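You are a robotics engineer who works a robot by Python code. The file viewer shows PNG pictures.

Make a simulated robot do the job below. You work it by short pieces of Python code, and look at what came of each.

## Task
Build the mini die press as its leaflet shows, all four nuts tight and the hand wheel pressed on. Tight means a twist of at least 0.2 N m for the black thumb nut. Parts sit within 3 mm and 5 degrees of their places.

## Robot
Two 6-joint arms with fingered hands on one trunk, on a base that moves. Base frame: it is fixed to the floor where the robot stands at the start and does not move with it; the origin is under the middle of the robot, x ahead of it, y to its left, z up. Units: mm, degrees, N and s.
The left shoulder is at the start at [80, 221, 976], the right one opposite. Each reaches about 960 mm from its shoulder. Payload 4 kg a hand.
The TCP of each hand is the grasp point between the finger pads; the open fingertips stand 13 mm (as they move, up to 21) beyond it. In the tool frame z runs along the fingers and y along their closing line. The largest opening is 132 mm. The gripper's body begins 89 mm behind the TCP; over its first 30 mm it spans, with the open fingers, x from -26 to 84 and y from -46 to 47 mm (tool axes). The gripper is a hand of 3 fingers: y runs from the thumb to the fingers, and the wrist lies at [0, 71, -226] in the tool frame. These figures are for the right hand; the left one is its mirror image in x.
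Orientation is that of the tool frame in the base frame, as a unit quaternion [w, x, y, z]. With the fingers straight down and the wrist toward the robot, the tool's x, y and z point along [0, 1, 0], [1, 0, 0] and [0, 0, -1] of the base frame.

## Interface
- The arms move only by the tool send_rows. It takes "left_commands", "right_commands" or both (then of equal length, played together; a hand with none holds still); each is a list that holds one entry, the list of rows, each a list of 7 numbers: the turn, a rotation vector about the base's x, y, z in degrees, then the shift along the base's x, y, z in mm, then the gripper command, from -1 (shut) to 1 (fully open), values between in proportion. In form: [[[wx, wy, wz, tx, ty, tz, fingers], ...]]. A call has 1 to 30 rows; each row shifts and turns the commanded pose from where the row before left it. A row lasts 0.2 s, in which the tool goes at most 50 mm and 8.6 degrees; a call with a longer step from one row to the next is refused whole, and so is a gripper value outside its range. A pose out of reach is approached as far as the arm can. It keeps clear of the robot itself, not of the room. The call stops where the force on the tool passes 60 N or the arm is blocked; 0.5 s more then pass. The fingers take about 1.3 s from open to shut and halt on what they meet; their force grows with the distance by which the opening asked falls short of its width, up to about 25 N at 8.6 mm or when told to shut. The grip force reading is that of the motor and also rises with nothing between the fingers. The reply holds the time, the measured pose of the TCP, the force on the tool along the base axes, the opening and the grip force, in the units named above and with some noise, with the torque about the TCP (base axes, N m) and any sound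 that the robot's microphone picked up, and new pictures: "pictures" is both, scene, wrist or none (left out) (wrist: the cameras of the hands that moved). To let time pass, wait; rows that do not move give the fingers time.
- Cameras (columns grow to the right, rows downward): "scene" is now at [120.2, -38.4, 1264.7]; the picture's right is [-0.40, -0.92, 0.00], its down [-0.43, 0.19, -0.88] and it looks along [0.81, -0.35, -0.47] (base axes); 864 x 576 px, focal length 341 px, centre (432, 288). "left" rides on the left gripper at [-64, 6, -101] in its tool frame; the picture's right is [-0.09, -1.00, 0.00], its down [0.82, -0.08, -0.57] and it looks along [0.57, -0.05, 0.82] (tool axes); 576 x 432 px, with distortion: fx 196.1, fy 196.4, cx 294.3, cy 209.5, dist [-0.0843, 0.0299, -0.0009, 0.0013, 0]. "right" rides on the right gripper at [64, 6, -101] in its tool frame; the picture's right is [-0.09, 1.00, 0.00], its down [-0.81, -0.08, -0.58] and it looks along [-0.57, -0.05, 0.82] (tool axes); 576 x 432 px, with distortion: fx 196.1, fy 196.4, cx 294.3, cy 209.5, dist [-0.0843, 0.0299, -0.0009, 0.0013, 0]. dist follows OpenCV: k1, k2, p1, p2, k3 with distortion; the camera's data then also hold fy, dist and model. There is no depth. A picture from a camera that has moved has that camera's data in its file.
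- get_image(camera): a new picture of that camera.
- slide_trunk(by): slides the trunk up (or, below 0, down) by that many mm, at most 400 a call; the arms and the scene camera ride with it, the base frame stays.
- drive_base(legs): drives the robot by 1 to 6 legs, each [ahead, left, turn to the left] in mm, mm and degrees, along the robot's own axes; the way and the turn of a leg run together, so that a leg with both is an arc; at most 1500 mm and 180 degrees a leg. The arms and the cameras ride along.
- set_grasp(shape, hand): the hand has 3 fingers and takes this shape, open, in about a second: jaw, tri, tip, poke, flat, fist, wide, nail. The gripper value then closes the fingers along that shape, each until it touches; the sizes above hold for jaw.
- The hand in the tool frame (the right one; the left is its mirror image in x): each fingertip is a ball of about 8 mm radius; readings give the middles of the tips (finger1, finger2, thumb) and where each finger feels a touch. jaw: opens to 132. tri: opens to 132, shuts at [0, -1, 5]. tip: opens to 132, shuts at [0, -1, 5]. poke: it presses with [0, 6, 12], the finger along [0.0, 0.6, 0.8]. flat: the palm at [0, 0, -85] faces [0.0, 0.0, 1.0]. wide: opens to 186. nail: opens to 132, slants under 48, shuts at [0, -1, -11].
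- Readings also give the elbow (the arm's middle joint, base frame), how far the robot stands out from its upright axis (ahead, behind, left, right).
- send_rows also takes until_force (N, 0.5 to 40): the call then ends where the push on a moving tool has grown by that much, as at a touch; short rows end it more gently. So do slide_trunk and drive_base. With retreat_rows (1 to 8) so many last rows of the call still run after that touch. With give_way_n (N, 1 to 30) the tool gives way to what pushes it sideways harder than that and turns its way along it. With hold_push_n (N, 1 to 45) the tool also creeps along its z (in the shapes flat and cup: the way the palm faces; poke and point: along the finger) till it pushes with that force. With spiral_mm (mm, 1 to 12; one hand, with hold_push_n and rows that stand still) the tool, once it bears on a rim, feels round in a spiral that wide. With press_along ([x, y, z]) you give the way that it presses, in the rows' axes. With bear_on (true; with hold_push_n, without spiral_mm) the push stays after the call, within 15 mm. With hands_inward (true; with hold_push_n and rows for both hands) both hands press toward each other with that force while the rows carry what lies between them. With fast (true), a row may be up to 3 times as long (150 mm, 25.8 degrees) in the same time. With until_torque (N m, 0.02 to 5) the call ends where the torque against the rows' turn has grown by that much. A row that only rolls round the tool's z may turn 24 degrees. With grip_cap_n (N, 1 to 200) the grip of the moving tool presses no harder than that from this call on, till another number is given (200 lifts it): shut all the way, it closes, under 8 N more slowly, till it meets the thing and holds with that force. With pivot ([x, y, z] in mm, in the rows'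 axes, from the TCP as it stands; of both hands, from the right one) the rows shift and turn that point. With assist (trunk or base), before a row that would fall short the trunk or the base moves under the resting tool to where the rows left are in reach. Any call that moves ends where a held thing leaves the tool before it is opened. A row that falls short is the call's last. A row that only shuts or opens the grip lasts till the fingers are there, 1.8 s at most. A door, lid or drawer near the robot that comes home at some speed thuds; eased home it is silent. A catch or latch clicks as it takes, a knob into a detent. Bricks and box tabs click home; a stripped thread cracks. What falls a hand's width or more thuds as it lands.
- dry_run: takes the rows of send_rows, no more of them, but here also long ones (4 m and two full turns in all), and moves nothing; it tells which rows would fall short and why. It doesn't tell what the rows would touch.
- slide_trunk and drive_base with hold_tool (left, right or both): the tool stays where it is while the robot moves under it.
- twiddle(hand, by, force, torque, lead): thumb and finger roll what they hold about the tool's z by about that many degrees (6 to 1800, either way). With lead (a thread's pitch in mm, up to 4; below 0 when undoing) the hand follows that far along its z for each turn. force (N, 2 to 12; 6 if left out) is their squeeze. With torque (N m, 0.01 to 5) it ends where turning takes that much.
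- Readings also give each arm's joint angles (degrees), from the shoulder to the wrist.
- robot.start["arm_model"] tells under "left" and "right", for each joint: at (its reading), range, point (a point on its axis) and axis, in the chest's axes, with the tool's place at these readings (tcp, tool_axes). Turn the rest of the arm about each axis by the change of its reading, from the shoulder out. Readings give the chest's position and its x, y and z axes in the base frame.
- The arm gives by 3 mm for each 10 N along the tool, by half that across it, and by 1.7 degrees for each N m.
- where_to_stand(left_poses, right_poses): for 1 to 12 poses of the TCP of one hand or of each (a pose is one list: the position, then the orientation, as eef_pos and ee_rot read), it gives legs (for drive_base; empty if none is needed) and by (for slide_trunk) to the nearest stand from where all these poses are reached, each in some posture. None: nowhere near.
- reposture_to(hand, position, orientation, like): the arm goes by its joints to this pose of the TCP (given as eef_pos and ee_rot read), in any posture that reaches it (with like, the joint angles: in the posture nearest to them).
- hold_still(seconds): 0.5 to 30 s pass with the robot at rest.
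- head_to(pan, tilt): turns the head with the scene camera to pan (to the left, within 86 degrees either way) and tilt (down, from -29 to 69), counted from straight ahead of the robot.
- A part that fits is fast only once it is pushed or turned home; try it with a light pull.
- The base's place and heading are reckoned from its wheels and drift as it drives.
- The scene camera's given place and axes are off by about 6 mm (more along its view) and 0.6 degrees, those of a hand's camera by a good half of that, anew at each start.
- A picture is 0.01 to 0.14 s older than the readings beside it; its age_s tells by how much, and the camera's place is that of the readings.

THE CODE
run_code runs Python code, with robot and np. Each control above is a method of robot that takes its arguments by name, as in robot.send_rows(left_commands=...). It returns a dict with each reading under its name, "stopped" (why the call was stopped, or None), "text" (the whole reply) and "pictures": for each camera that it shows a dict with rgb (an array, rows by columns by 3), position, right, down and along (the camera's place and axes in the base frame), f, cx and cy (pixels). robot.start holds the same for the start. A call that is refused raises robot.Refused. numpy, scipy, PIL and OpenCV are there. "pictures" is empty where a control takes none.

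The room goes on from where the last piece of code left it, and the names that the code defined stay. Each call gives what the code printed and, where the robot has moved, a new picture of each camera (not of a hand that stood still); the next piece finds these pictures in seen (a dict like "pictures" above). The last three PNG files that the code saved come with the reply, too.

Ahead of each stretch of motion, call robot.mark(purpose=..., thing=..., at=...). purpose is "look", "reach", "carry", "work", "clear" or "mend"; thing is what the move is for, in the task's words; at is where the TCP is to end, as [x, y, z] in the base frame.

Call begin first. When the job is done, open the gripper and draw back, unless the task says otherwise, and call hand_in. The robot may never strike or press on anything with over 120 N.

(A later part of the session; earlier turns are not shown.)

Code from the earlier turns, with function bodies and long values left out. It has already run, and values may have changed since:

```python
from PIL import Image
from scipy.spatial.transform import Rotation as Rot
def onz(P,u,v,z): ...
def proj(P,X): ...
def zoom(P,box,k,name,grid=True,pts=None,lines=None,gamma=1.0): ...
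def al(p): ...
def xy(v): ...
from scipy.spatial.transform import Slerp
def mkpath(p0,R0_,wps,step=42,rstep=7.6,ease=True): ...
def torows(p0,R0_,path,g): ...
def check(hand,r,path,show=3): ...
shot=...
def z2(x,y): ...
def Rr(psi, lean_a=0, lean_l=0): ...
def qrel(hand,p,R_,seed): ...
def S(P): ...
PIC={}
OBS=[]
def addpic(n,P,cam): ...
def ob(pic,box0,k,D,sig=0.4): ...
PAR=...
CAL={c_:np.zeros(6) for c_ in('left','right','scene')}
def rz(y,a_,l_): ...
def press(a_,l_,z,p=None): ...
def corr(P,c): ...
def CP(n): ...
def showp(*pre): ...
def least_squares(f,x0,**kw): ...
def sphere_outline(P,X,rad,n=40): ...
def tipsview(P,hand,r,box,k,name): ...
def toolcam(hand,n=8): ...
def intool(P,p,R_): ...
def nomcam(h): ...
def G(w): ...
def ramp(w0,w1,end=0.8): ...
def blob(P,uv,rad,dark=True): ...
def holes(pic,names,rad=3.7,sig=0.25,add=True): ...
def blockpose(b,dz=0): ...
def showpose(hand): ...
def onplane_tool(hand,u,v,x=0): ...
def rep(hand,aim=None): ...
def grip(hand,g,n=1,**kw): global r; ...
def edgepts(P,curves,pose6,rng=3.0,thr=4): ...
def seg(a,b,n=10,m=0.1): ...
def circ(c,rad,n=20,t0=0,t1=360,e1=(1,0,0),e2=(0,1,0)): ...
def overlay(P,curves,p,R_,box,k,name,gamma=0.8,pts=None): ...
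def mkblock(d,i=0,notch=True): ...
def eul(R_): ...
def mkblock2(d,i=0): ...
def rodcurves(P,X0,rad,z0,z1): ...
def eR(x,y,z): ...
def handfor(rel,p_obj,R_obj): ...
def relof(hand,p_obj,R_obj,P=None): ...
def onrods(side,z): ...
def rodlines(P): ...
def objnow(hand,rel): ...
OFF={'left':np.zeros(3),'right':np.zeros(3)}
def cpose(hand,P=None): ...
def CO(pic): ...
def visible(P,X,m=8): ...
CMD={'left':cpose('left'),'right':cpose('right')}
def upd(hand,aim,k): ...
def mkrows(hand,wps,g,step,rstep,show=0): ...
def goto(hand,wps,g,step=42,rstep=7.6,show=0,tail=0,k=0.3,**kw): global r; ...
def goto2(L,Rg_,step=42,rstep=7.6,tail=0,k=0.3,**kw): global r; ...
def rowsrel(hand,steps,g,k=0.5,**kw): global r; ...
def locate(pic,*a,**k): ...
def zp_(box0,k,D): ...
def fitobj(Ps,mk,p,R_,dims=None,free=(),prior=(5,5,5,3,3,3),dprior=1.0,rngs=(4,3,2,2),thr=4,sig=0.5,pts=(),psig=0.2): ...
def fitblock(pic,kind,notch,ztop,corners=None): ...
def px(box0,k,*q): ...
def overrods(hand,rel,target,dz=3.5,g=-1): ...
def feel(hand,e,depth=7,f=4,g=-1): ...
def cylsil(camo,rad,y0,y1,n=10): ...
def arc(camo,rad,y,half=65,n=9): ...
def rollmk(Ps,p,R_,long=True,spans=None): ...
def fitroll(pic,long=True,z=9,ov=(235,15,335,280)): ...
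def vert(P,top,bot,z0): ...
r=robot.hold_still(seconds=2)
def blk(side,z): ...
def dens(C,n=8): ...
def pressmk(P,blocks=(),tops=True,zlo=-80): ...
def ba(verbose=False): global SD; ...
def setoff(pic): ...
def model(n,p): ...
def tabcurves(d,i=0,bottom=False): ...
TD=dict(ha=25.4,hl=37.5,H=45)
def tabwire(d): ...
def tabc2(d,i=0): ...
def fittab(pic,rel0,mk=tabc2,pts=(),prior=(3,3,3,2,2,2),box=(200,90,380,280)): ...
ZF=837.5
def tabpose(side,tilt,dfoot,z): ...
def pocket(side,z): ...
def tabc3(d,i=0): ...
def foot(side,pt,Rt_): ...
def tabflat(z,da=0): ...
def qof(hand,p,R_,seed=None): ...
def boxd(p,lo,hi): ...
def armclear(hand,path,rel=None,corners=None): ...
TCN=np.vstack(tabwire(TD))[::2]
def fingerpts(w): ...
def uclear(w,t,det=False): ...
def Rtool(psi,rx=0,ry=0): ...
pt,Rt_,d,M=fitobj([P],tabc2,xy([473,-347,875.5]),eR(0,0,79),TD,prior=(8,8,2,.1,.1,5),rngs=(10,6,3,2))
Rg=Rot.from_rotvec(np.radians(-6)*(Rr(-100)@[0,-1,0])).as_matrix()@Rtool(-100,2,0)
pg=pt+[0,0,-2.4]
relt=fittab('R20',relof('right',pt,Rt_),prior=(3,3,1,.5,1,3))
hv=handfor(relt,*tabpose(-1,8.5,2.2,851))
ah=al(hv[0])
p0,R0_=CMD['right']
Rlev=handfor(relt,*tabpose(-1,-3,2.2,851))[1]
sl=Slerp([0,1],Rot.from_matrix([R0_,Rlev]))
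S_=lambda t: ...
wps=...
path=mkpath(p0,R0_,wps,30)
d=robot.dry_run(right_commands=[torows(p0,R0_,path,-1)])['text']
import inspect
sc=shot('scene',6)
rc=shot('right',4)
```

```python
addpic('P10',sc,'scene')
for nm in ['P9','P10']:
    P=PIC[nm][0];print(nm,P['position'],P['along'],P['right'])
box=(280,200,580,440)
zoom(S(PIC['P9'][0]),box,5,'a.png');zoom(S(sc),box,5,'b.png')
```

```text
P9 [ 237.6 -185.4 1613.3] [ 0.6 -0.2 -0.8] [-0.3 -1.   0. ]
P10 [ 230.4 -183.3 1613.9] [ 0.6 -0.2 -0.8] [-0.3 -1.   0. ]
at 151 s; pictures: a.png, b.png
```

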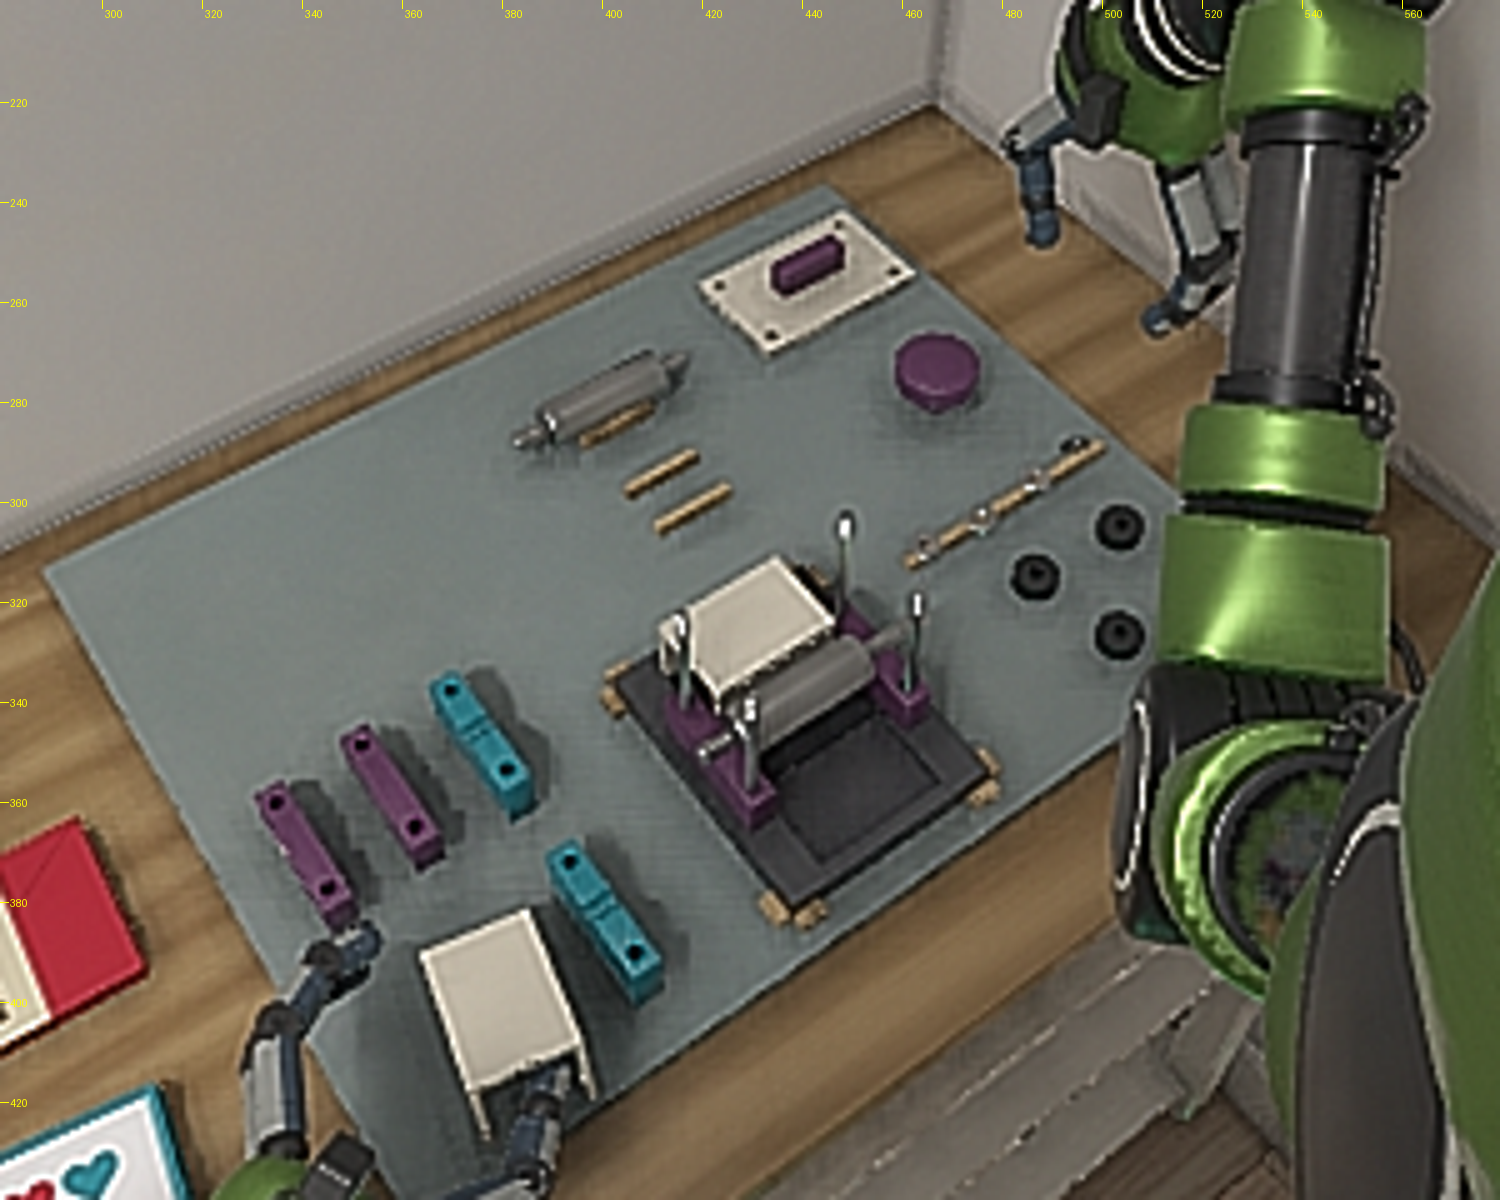

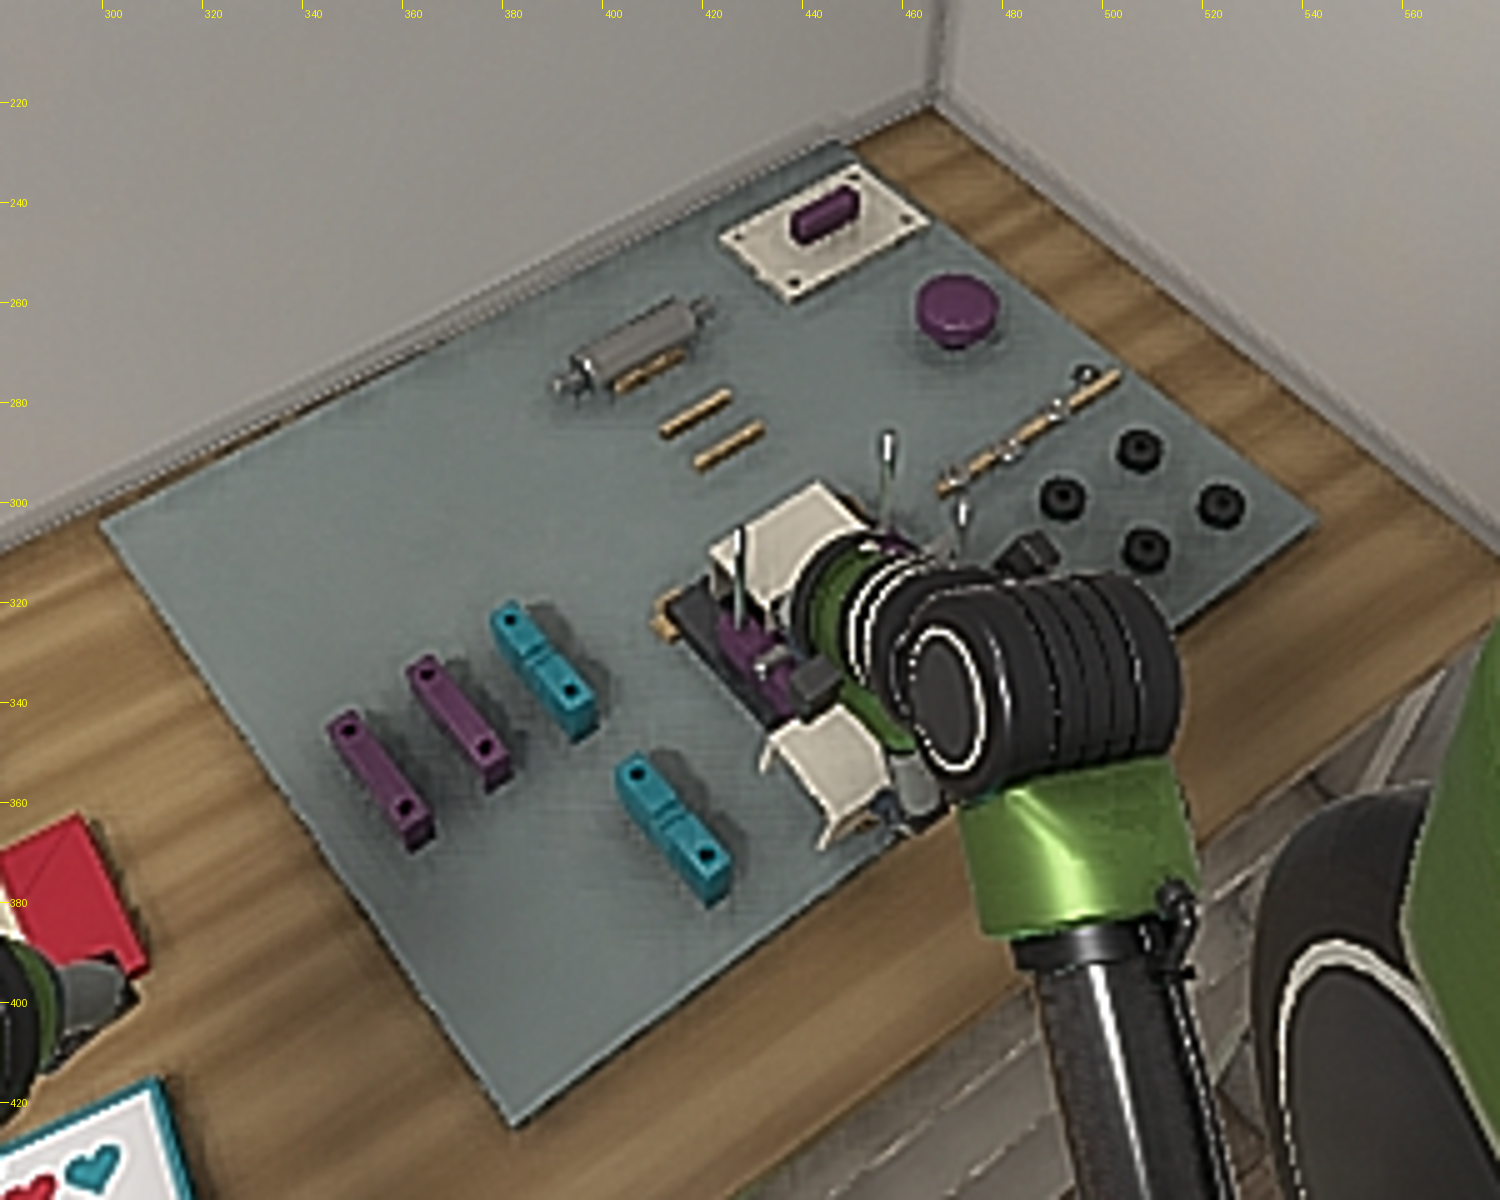

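```python
B={'matLB':((44,571),(100,525),830),'t2B':((451,690),(511,620),864),'t2F':((507,769),(570,690),864),'p4B':((362,745),(427,674),856),'p4F':((415,826),(485,747),856),
'p3B':((276,803),(349,729),856),'p3F':((328,888),(405,807),856),'t1B':((569,861),(637,774),864),'t1F':((634,953),(707,854),864),
'plBL':((719,286),(739,237),836.5),'plFL':((772,335),(794,282),836.5),'plFR':((894,271),(907,219),836.5),'plBR':((839,224),(853,176),836.5),
'n1':((1036,577),(1062,498),840),'n2':((1120,526),(1140,451),840),'n3':((1120,635),(1147,550),840),'wheel':((937,366),(958,305),860)}
X0=[];X1=[]
for n,(p0,p1,z) in B.items():
    f=lambda p:(280+p[0]/5-.5,200+p[1]/5-.5)
    a0=al(onz(CP('P9'),*f(p0),z));a1=al(onz(CP('P10'),*f(p1),z));X0.append(a0[:2]);X1.append(a1[:2])
    print(n,a0.round(1),a1.round(1),(a1-a0)[:2].round(1),'%.1f'%np.linalg.norm(a1-a0))
X0=np.array(X0);X1=np.array(X1)
def rig(X0,X1):
    c0,c1=X0.mean(0),X1.mean(0);H=(X0-c0).T@(X1-c1);th=np.arctan2(H[0,1]-H[1,0],H[0,0]+H[1,1]);Rm=np.array([[np.cos(th),-np.sin(th)],[np.sin(th),np.cos(th)]]);return Rm,c1-Rm@c0,np.degrees(th)
Rm,tm,th=rig(X0,X1);print(th,(X0@Rm.T+tm-X1).round(1).tolist())
for n,p in dict(matc=(644,-550),press=(523.9,-551.1),RB=(862,-827),RF=(426,-827),LF=(426,-273),LB=(862,-273)).items():
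    q=Rm@p+tm;print(n,q.round(1),(q-p).round(1),np.linalg.norm(q-p).round(1))
for n,p in dict(LF=(514,1128),RF=(1319,519),RB=(835,141),corner=(933,107)).items(): print(n,al(onz(CP('P10'),*f(p),830)))
print('corner before',al(onz(CP('P9'),*f((933,105)),830)))
```

```text
matLB [ 858.5 -274.6  830. ] [ 870.9 -311.1  830. ] [ 12.3 -36.5] 38.6
t2B [ 633.5 -412.5  864. ] [ 650.9 -458.1  864. ] [ 17.4 -45.6] 48.8
t2F [ 577.5 -412.   864. ] [ 595.8 -460.   864. ] [ 18.3 -47.9] 51.3
p4B [ 636.8 -362.1  856. ] [ 652.9 -407.6  856. ] [ 16.1 -45.5] 48.2
p4F [ 581.6 -361.6  856. ] [ 597.5 -409.7  856. ] [ 15.9 -48.1] 50.7
p3B [ 632.9 -313.   856. ] [ 647.5 -359.6  856. ] [ 14.6 -46.6] 48.9
p3F [ 577.5 -312.8  856. ] [ 591.7 -361.1  856. ] [ 14.2 -48.2] 50.3
t1B [ 517.8 -410.3  864. ] [ 535.2 -460.5  864. ] [ 17.4 -50.3] 53.2
t1F [ 461.7 -409.7  864. ] [ 479.7 -463.4  864. ] [ 18.  -53.7] 56.6
plBL [ 813.6 -707.9  836.5] [ 843.7 -746.4  836.5] [ 30.2 -38.5] 48.9
plFL [ 758.4 -709.3  836.5] [ 788.  -749.9  836.5] [ 29.6 -40.7] 50.3
plFR [ 757.6 -807.2  836.5] [ 791.2 -847.5  836.5] [ 33.6 -40.3] 52.5
plBR [ 813.9 -806.2  836.5] [ 847.  -845.7  836.5] [ 33.1 -39.5] 51.5
n1 [ 520.4 -714.   840. ] [ 551.2 -764.2  840. ] [ 30.8 -50.2] 58.9
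n2 [ 518.5 -776.4  840. ] [ 550.  -825.7  840. ] [ 31.5 -49.3] 58.5
n3 [ 465.  -724.4  840. ] [ 495.2 -776.9  840. ] [ 30.2 -52.5] 60.6
wheel [ 661.3 -759.7  860. ] [ 692.2 -804.4  860. ] [ 30.9 -44.8] 54.4
2.254269111262705 [[0.0, -0.6], [0.5, -0.3], [-0.3, -0.2], [-0.1, -0.3], [0.1, 0.1], [-0.6, 0.6], [-0.1, 0.0], [0.6, -0.2], [-0.0, 1.0], [-0.7, -0.1], [-0.1, -0.1], [-0.2, -0.4], [0.2, 1.0], [-0.9, 0.0], [0.9, -0.9], [0.2, 0.2], [0.7, 0.2]]
matc [ 667.4 -595.4] [ 23.4 -45.4] 51.1
press [ 547.4 -601.2] [ 23.5 -50.1] 55.4
RB [ 896.1 -863.6] [ 34.1 -36.6] 50.0
RF [ 460.4 -880.8] [ 34.4 -53.8] 63.8
LF [ 438.6 -327.2] [ 12.6 -54.2] 55.6
LB [ 874.3 -310. ] [ 12.3 -37. ] 39.0
LF [ 436.6 -326.4  830. ]
RF [ 456.5 -879.8  830. ]
RB [ 889.9 -863.8  830. ]
corner [ 877.9 -944.3  830. ]
corner before [ 878.3 -942.9  830. ]
at 151 s; pictures: none, as the robot has not moved
```

```python
print(TD,relt[0],Rot.from_matrix(relt[1]).as_euler('xyz',degrees=True))
addpic('R22',rc,'right')
zoom(S(rc),(200,90,380,280),6,'b.png')
```

```text
{'ha': 25.4, 'hl': np.float64(37.45674511322672), 'H': np.float64(44.63295365367121)} [ 1.4 -0.3 -1.6] [-174.2   -1.3  -90.1]
at 151 s; pictures: b.png
```

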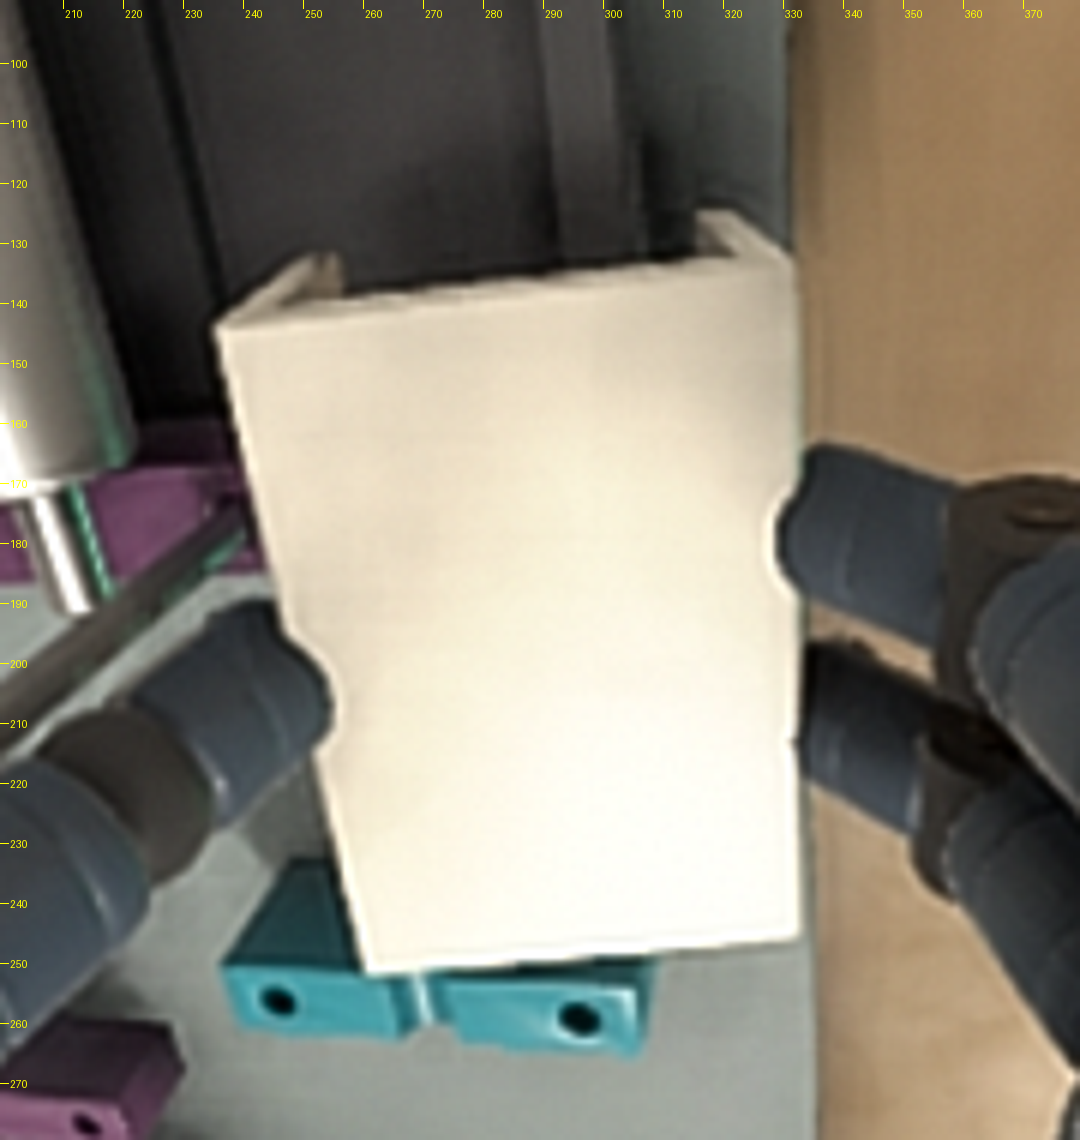

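```python
b0=(200,90)
pp=lambda x,y,b0=b0,k=6:np.array([b0[0]+x/k-.5,b0[1]+y/k-.5])
pts=[(0,lambda d:(d['ha'],-d['hl'],0),pp(216,328)),(0,lambda d:(-d['ha'],-d['hl'],0),pp(796,271)),(0,lambda d:(d['ha'],d['hl'],0),pp(366,974)),(0,lambda d:(-d['ha'],d['hl'],0),pp(799,934)),
(0,lambda d:(d['ha'],-d['hl'],-d['H']),pp(311,254)),(0,lambda d:(-d['ha'],-d['hl'],-d['H']),pp(729,211))]
showpose('right')
relt2=fittab('R22',relt,tabc3,pts=pts,prior=(5,5,5,6,6,6))
print(Rot.from_matrix(relt2[1]).as_euler('xyz',degrees=True))
zoom(S(PIC['R20'][0]),(200,90,380,280),6,'b.png')
```

```text
right cam-derived [469.34, -548.77, 901.41] psi,ry,rx [179.14, -11.15, -6.39]
fit n=50 med 0.26px dx [-2.58, 0.77, -0.29, -0.28, -2.01, 0.08] sd [0.07, 0.11, 0.14, 0.2, 0.18, 0.12] {} [[-0.0, -0.1], [0.1, -0.7], [0.2, 0.1], [-0.4, 1.2], [-0.2, -0.3], [0.0, -0.5]]
table [ 466.8 -549.2  902.5] [-0.81, -11.86, 0.45] in tool [ 0.6  2.3 -1.5]
[-174.5    0.7  -90. ]
at 151 s; pictures: a.png, b.png
```

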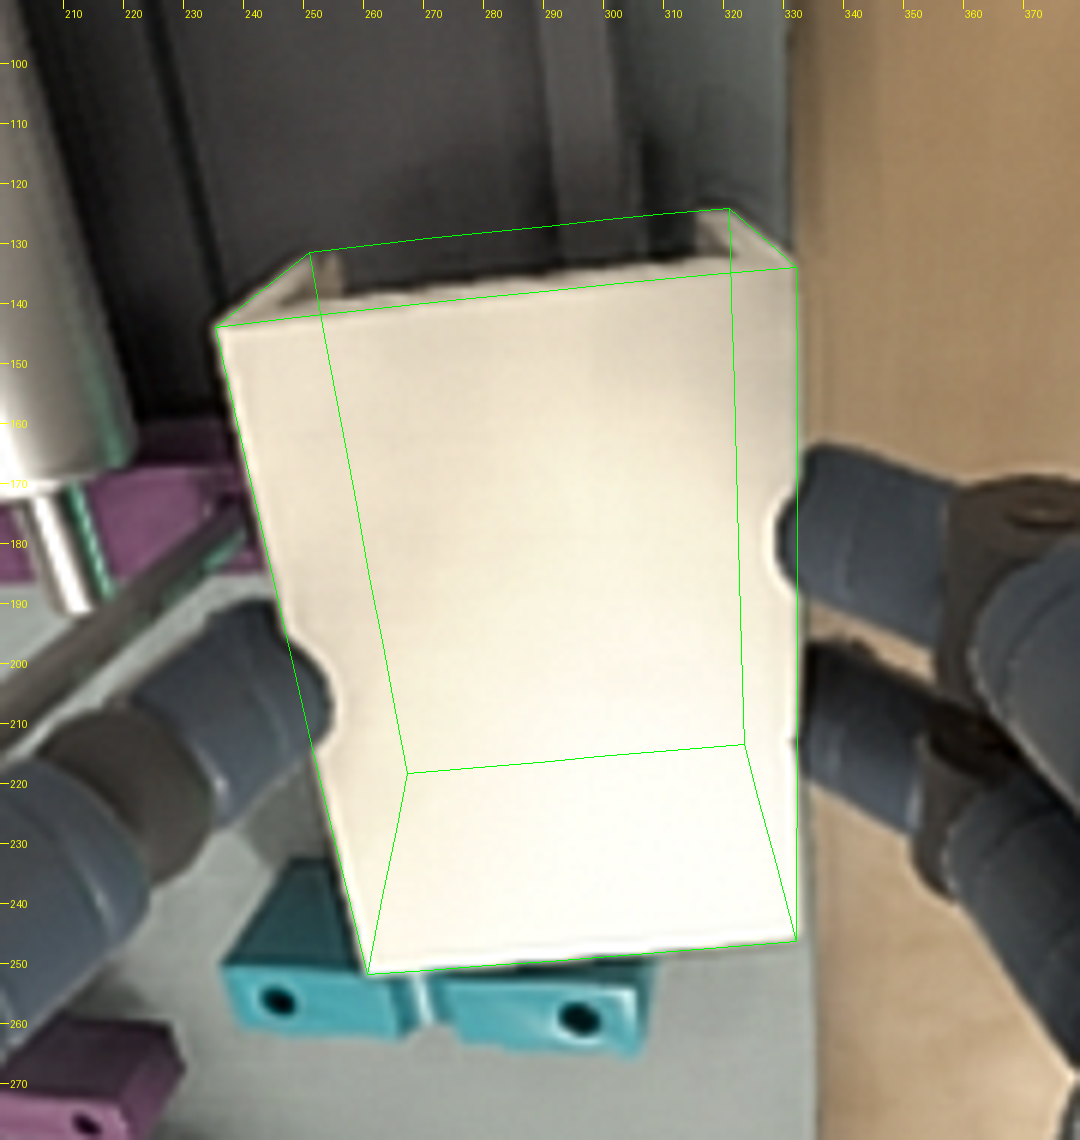

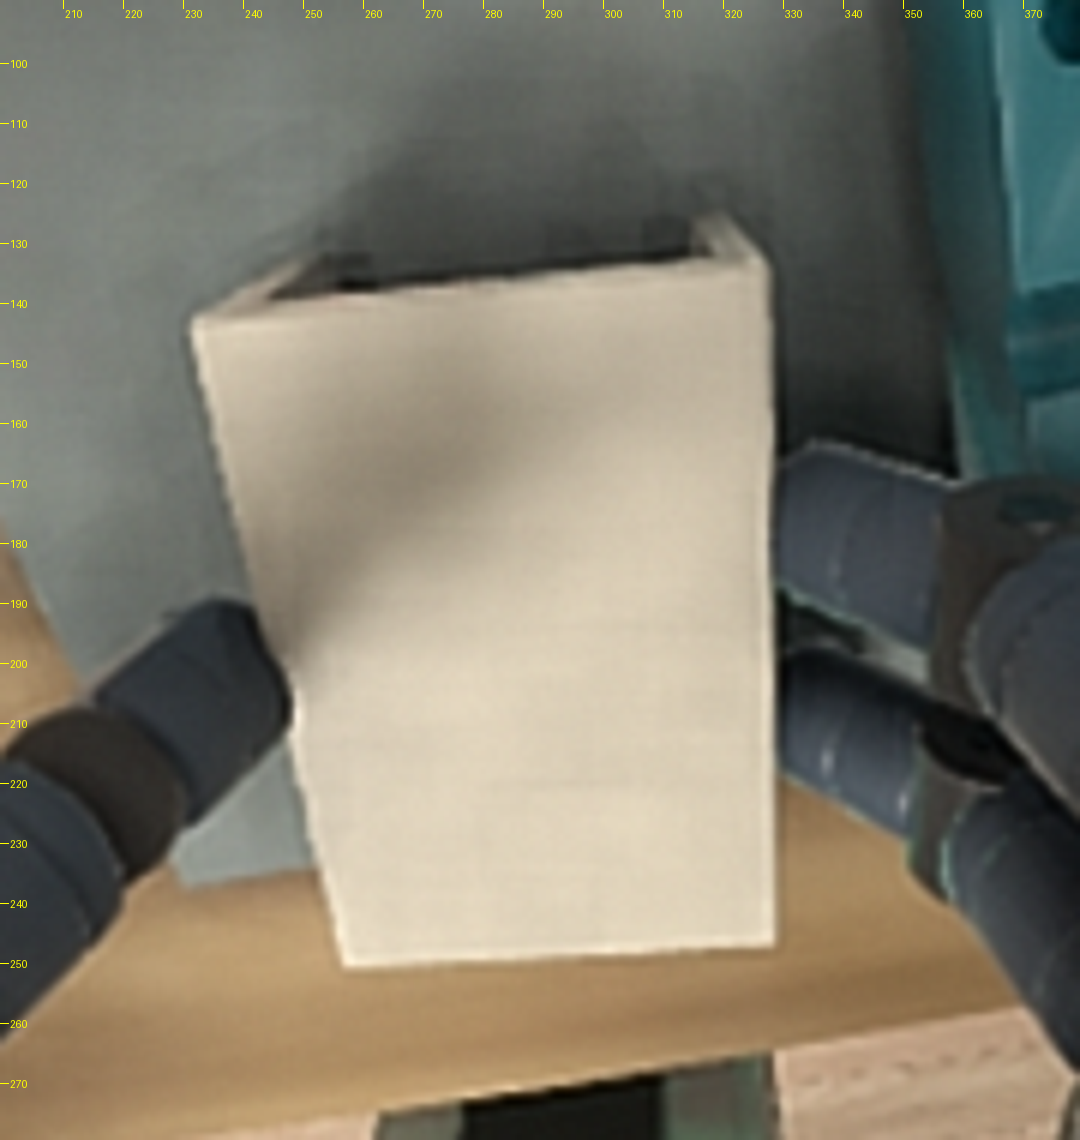

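```python
CMD['right']=cpose('right')
robot.mark(purpose='mend',thing='feed table',at=[float(x) for x in xy([442,-546,900])])
rowsrel('right',[(-2,1,0),(-3,1.5,0),(-4,1,0),(-5,0,0.5),(-6,0,0.5),(-7,0,1),(-5,0,1),(0,0,0)],-1,k=1)
showpose('right');print(r['right_fingertips'])
rc=shot('right',4);addpic('R23',rc,'right');sc=shot('scene',4);addpic('P11',sc,'scene')
zoom(S(rc),(0,0,400,320),3,'b.png')
```

```text
t 152.7 right stopped:None F [ 0.4  0.4 -0.5] T [0.01, 0.01, 0.0] w 45.2 g 11.5 at [443.85, -546.79, 900.55] err [6.52, -1.52, -3.87] rot [0.69, 1.14, -0.57]
  > right_touch: [[12.1, 28.7, 4.0], [-12.1, 27.3, 6.3], [-0.6, -23.4, 3.4]]
right cam-derived [443.85, -546.79, 900.55] psi,ry,rx [178.69, -9.96, -5.77]
[[12.0, 31.5, 5.5], [-12.0, 32.0, 6.1], [0.3, -28.4, 3.0]]
at 153 s; pictures: scene, right, left, b.png
```

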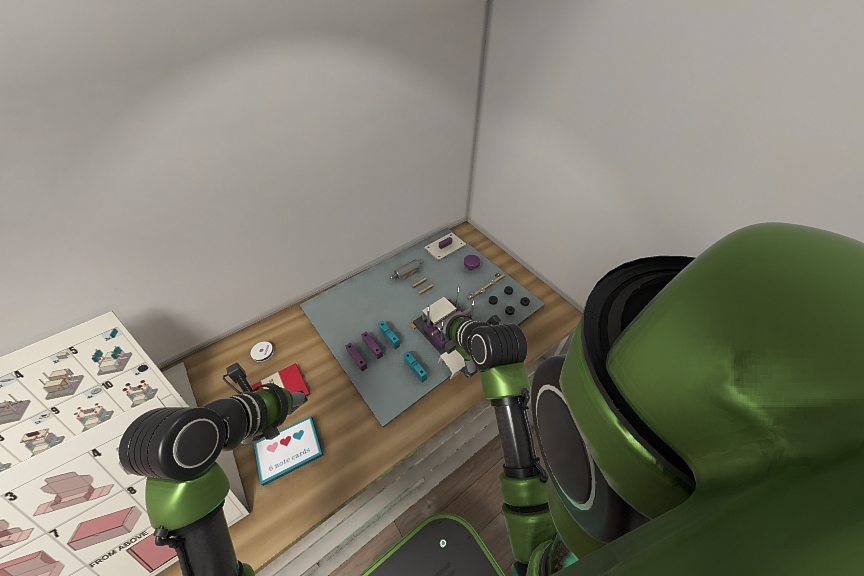

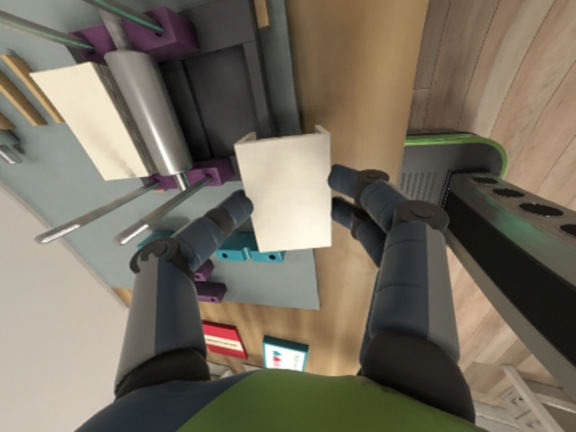

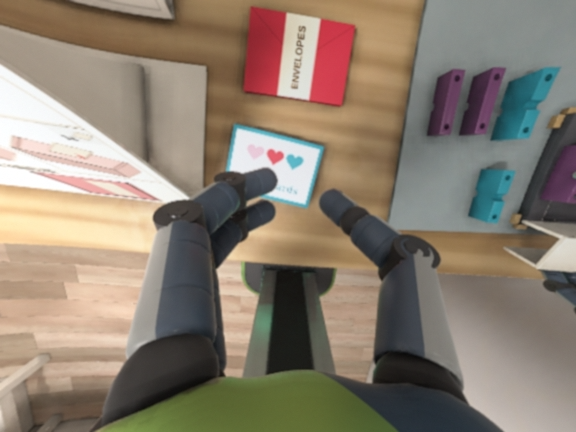

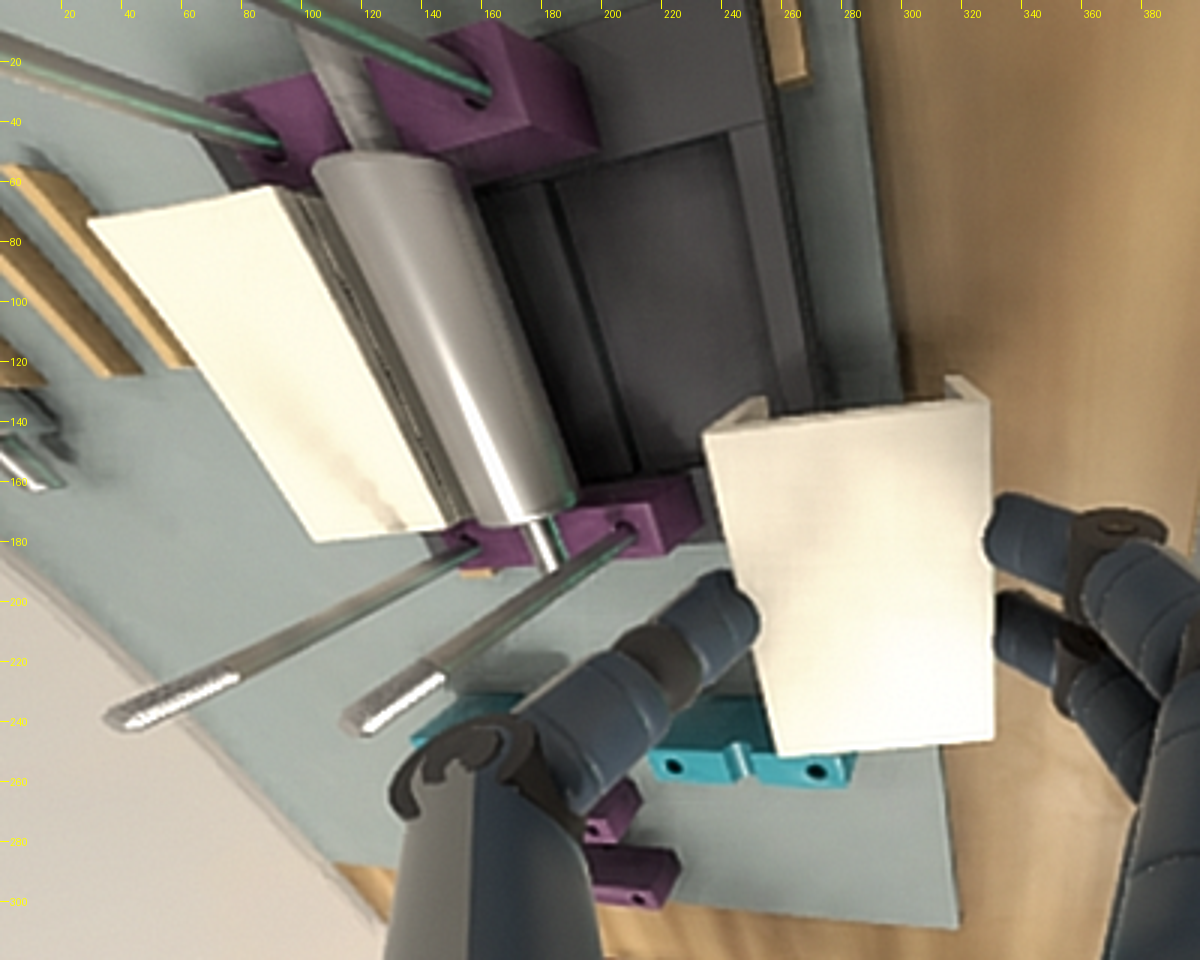

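```python
PAR0=dict(PAR);OBS0=list(OBS)
def shifted(P0,Rm,tm,th):
    P=dict(P0)
    for ka in P0:
        if ka=='ca': kl,ky='cl','yaw'
        elif ka.endswith('_a'): kl,ky=ka[:-1]+'l',None
        elif len(ka)==3 and ka[2]=='a' and ka[:2]+'y' in P0: kl,ky=ka[:2]+'l',ka[:2]+'y'
        else: continue
        P[ka],P[kl]=map(float,Rm@[P0[ka],P0[kl]]+tm)
        if ky: P[ky]=P0[ky]+th
    return P
PAR.update(shifted(PAR0,Rm,tm,th))
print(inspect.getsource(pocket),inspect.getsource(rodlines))
P=CO('R23')
names=['topFL','topBL','t1B','t1F','p3F','p4F','pkFoR','pkFiR','baseFR','matLF']
pts=[proj(P,xy(model(n,PAR)))[0] for n in names]
L=[proj(P,np.array([xy(model('ft'+n,PAR)),xy(model('top'+n,PAR))])) for n in ('FL','BL','FR','BR')]
L=[proj(P,dens(np.array([xy(model('ft'+n,PAR)),xy(model('top'+n,PAR))]))) for n in ('FL','BL','FR','BR')]
zoom(S(rc),(0,0,340,320),4,'b.png',pts=pts,lines=L,gamma=0.75)
```

```text
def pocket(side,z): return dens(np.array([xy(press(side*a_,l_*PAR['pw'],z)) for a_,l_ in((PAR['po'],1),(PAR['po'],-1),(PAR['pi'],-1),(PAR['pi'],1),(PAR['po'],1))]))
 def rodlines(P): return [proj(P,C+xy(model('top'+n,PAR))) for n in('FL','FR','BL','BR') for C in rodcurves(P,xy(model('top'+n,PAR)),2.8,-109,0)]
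at 153 s; pictures: b.png
```

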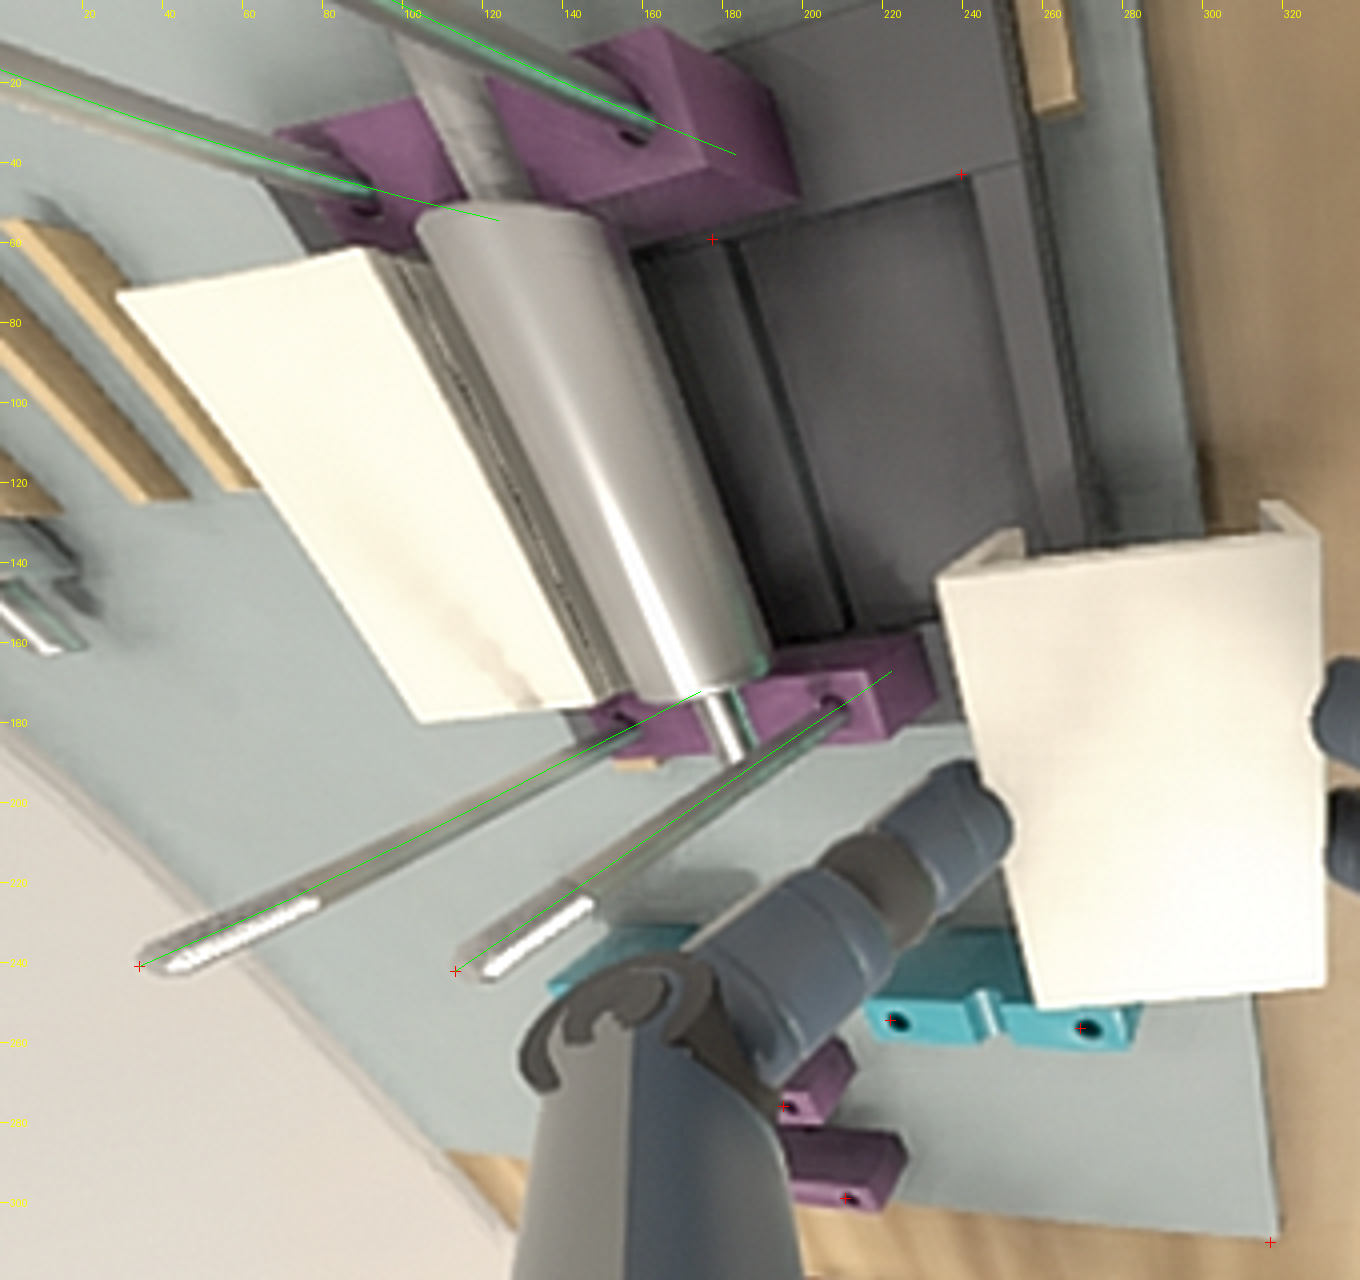

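```python
q4=lambda x,y:(x/4-.5,y/4-.5)
P=locate('R23',['t1B','t1F','p3F'],extra=[('topFL',*q4(466,966)),('topBL',*q4(148,962)),('pkFoR',*q4(971,175))])
pts=[(0,lambda d:(d['ha'],-d['hl'],0),np.array(q4(937,578))),(0,lambda d:(d['ha'],d['hl'],0),np.array(q4(1036,1008))),(0,lambda d:(-d['ha'],d['hl'],0),np.array(q4(1327,986)))]
relt=fittab('R23',relt2,tabc3,pts=pts,prior=(5,5,5,6,6,6))
print(Rot.from_matrix(relt[1]).as_euler('xyz',degrees=True))
tp=tabpose(-1,8.5,4,851);hp=handfor(relt,*tp);print(al(hp[0]),al(tp[0]),eul(tp[1]))
w1=(xy([445,-585,899]),hp[1]);w2=(xy([462,al(hp[0])[1],898]),hp[1])
path=mkpath(*CMD['right'],[w1,w2,hp],step=25)
check('right',r,path,show=1)
for p_,R_ in path:
    k=al(p_+R_@[0,-56,-42]);print(al(p_).round(),'thumb knuckle',k.round(),[round(np.linalg.norm((k-model('top'+n,PAR))[:2])-3-15) for n in('FL','FR')],'cam',al(p_+R_@[64,6,-101]).round())
```

```text
locate R23 d [1.95, 0.6, 0.19] OFF [0.54, 1.07, -1.18] res [-0.7, -0.8, -0.4, -0.5, -0.4, 0.3, -0.0, 0.4, 0.3, 0.2, 0.2, -1.5]
fit n=32 med 0.19px dx [0.79, -0.2, 0.65, -1.13, -0.64, -0.53] sd [0.12, 0.11, 0.37, 0.57, 0.54, 0.27] {} [[-0.1, -0.0], [0.5, 0.3], [-0.7, 0.2]]
table [ 444.  -546.8  902.6] [-1.13, -11.36, -0.8] in tool [ 0.9  1.5 -2.1]
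[-175.6    1.3  -89.4]
[ 501.7 -602.1  896.9] [ 500.  -602.9  898.9] [0.0, -8.5, 2.02]
0 tcp [ 443. -556.  900.] q [ 28. -21. 137.  19. -70. 151.] elb [  52. -381.  994.] wr [ 336. -536. 1110.] e0
1 tcp [ 443. -577.  899.] q [ 33. -18. 135.  23. -75. 146.] elb [  73. -385.  989.] wr [ 341. -562. 1112.] e0
2 tcp [ 452. -595.  898.] q [ 35. -14. 132.  25. -77. 144.] elb [  94. -396.  985.] wr [ 353. -582. 1113.] e0
3 tcp [ 471. -605.  898.] q [ 35. -11. 130.  24. -77. 145.] elb [ 111. -408.  982.] wr [ 372. -591. 1112.] e0
4 tcp [ 492. -605.  897.] q [ 32.  -8. 127.  23. -77. 147.] elb [ 125. -419.  981.] wr [ 393. -592. 1111.] e0
5 tcp [ 502. -602.  897.] q [ 31.  -7. 126.  22. -76. 148.] elb [ 131. -423.  981.] wr [ 403. -589. 1111.] e0
rows 6 min margin 10 max joint step 5
[ 443. -556.  900.] thumb knuckle [ 491. -552.  951.] [8, 85] cam [ 420. -611. 1004.]
[ 443. -577.  899.] thumb knuckle [ 492. -572.  949.] [13, 66] cam [ 424. -633. 1004.]
[ 452. -595.  898.] thumb knuckle [ 503. -590.  947.] [21, 46] cam [ 436. -652. 1003.]
[ 471. -605.  898.] thumb knuckle [ 521. -599.  946.] [28, 34] cam [ 454. -661. 1002.]
[ 492. -605.  897.] thumb knuckle [ 542. -599.  946.] [34, 37] cam [ 475. -662. 1001.]
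[ 502. -602.  897.] thumb knuckle [ 552. -597.  945.] [37, 44] cam [ 485. -659. 1001.]
at 153 s; pictures: a.png
```

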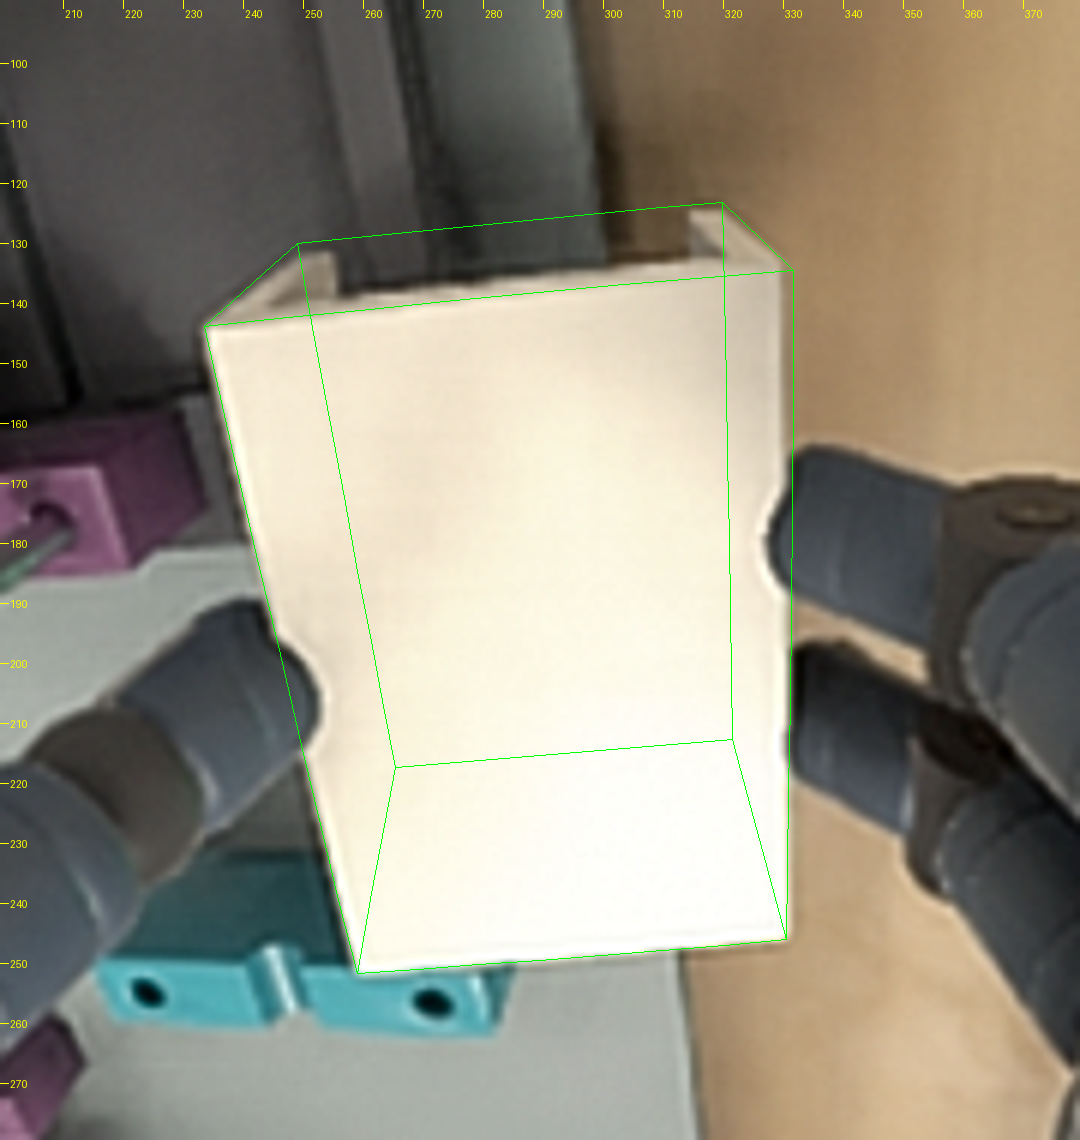

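```python
tp=tabpose(-1,8.5,1,864);hp=handfor(relt,*tp);print(al(hp[0]))
wps=[(xy([432,-565,905]),hp[1]),(xy([440,-594,909]),hp[1]),(xy([465,al(hp[0])[1]-1,910]),hp[1]),hp]
path=mkpath(*CMD['right'],wps,step=25)
for p_,R_ in path:
    k=al(p_+R_@[0,-56,-42]);print(al(p_).round(),[round(np.linalg.norm((k-model('top'+n,PAR))[:2])-3-15) for n in('FL','FR')])
robot.mark(purpose='carry',thing='feed table',at=[float(x) for x in hp[0]])
goto('right',wps,-1,step=25,tail=1,k=0.6,until_force=6)
rc=shot('right',4);addpic('R24',rc,'right')
P=CO('R24')
zoom(S(rc),(120,0,420,300),4,'b.png',lines=rodlines(P)+[proj(P,pocket(-1,842))],gamma=0.75)
```

```text
[ 498.7 -602.2  909.9]
[ 438. -554.  903.] [13, 89]
[ 431. -576.  907.] [22, 72]
[ 442. -595.  909.] [26, 50]
[ 464. -603.  910.] [26, 36]
[ 487. -605.  910.] [32, 36]
[ 499. -602.  910.] [35, 43]
rows 6 min margin 9 max joint step 6
t 157.7 right stopped:None F [ 0.3 -0.  -1.5] T [-0.01, 0.01, -0.01] w 45.2 g 11.2 at [500.2, -601.17, 910.12] err [1.49, 1.06, 0.18] rot [-0.3, 0.07, -0.02]
  > right_touch: [[11.9, 27.9, 5.2], [-11.6, 28.2, 6.5], [-0.1, -24.2, 3.0]]
at 158 s; pictures: scene, right, b.png
```

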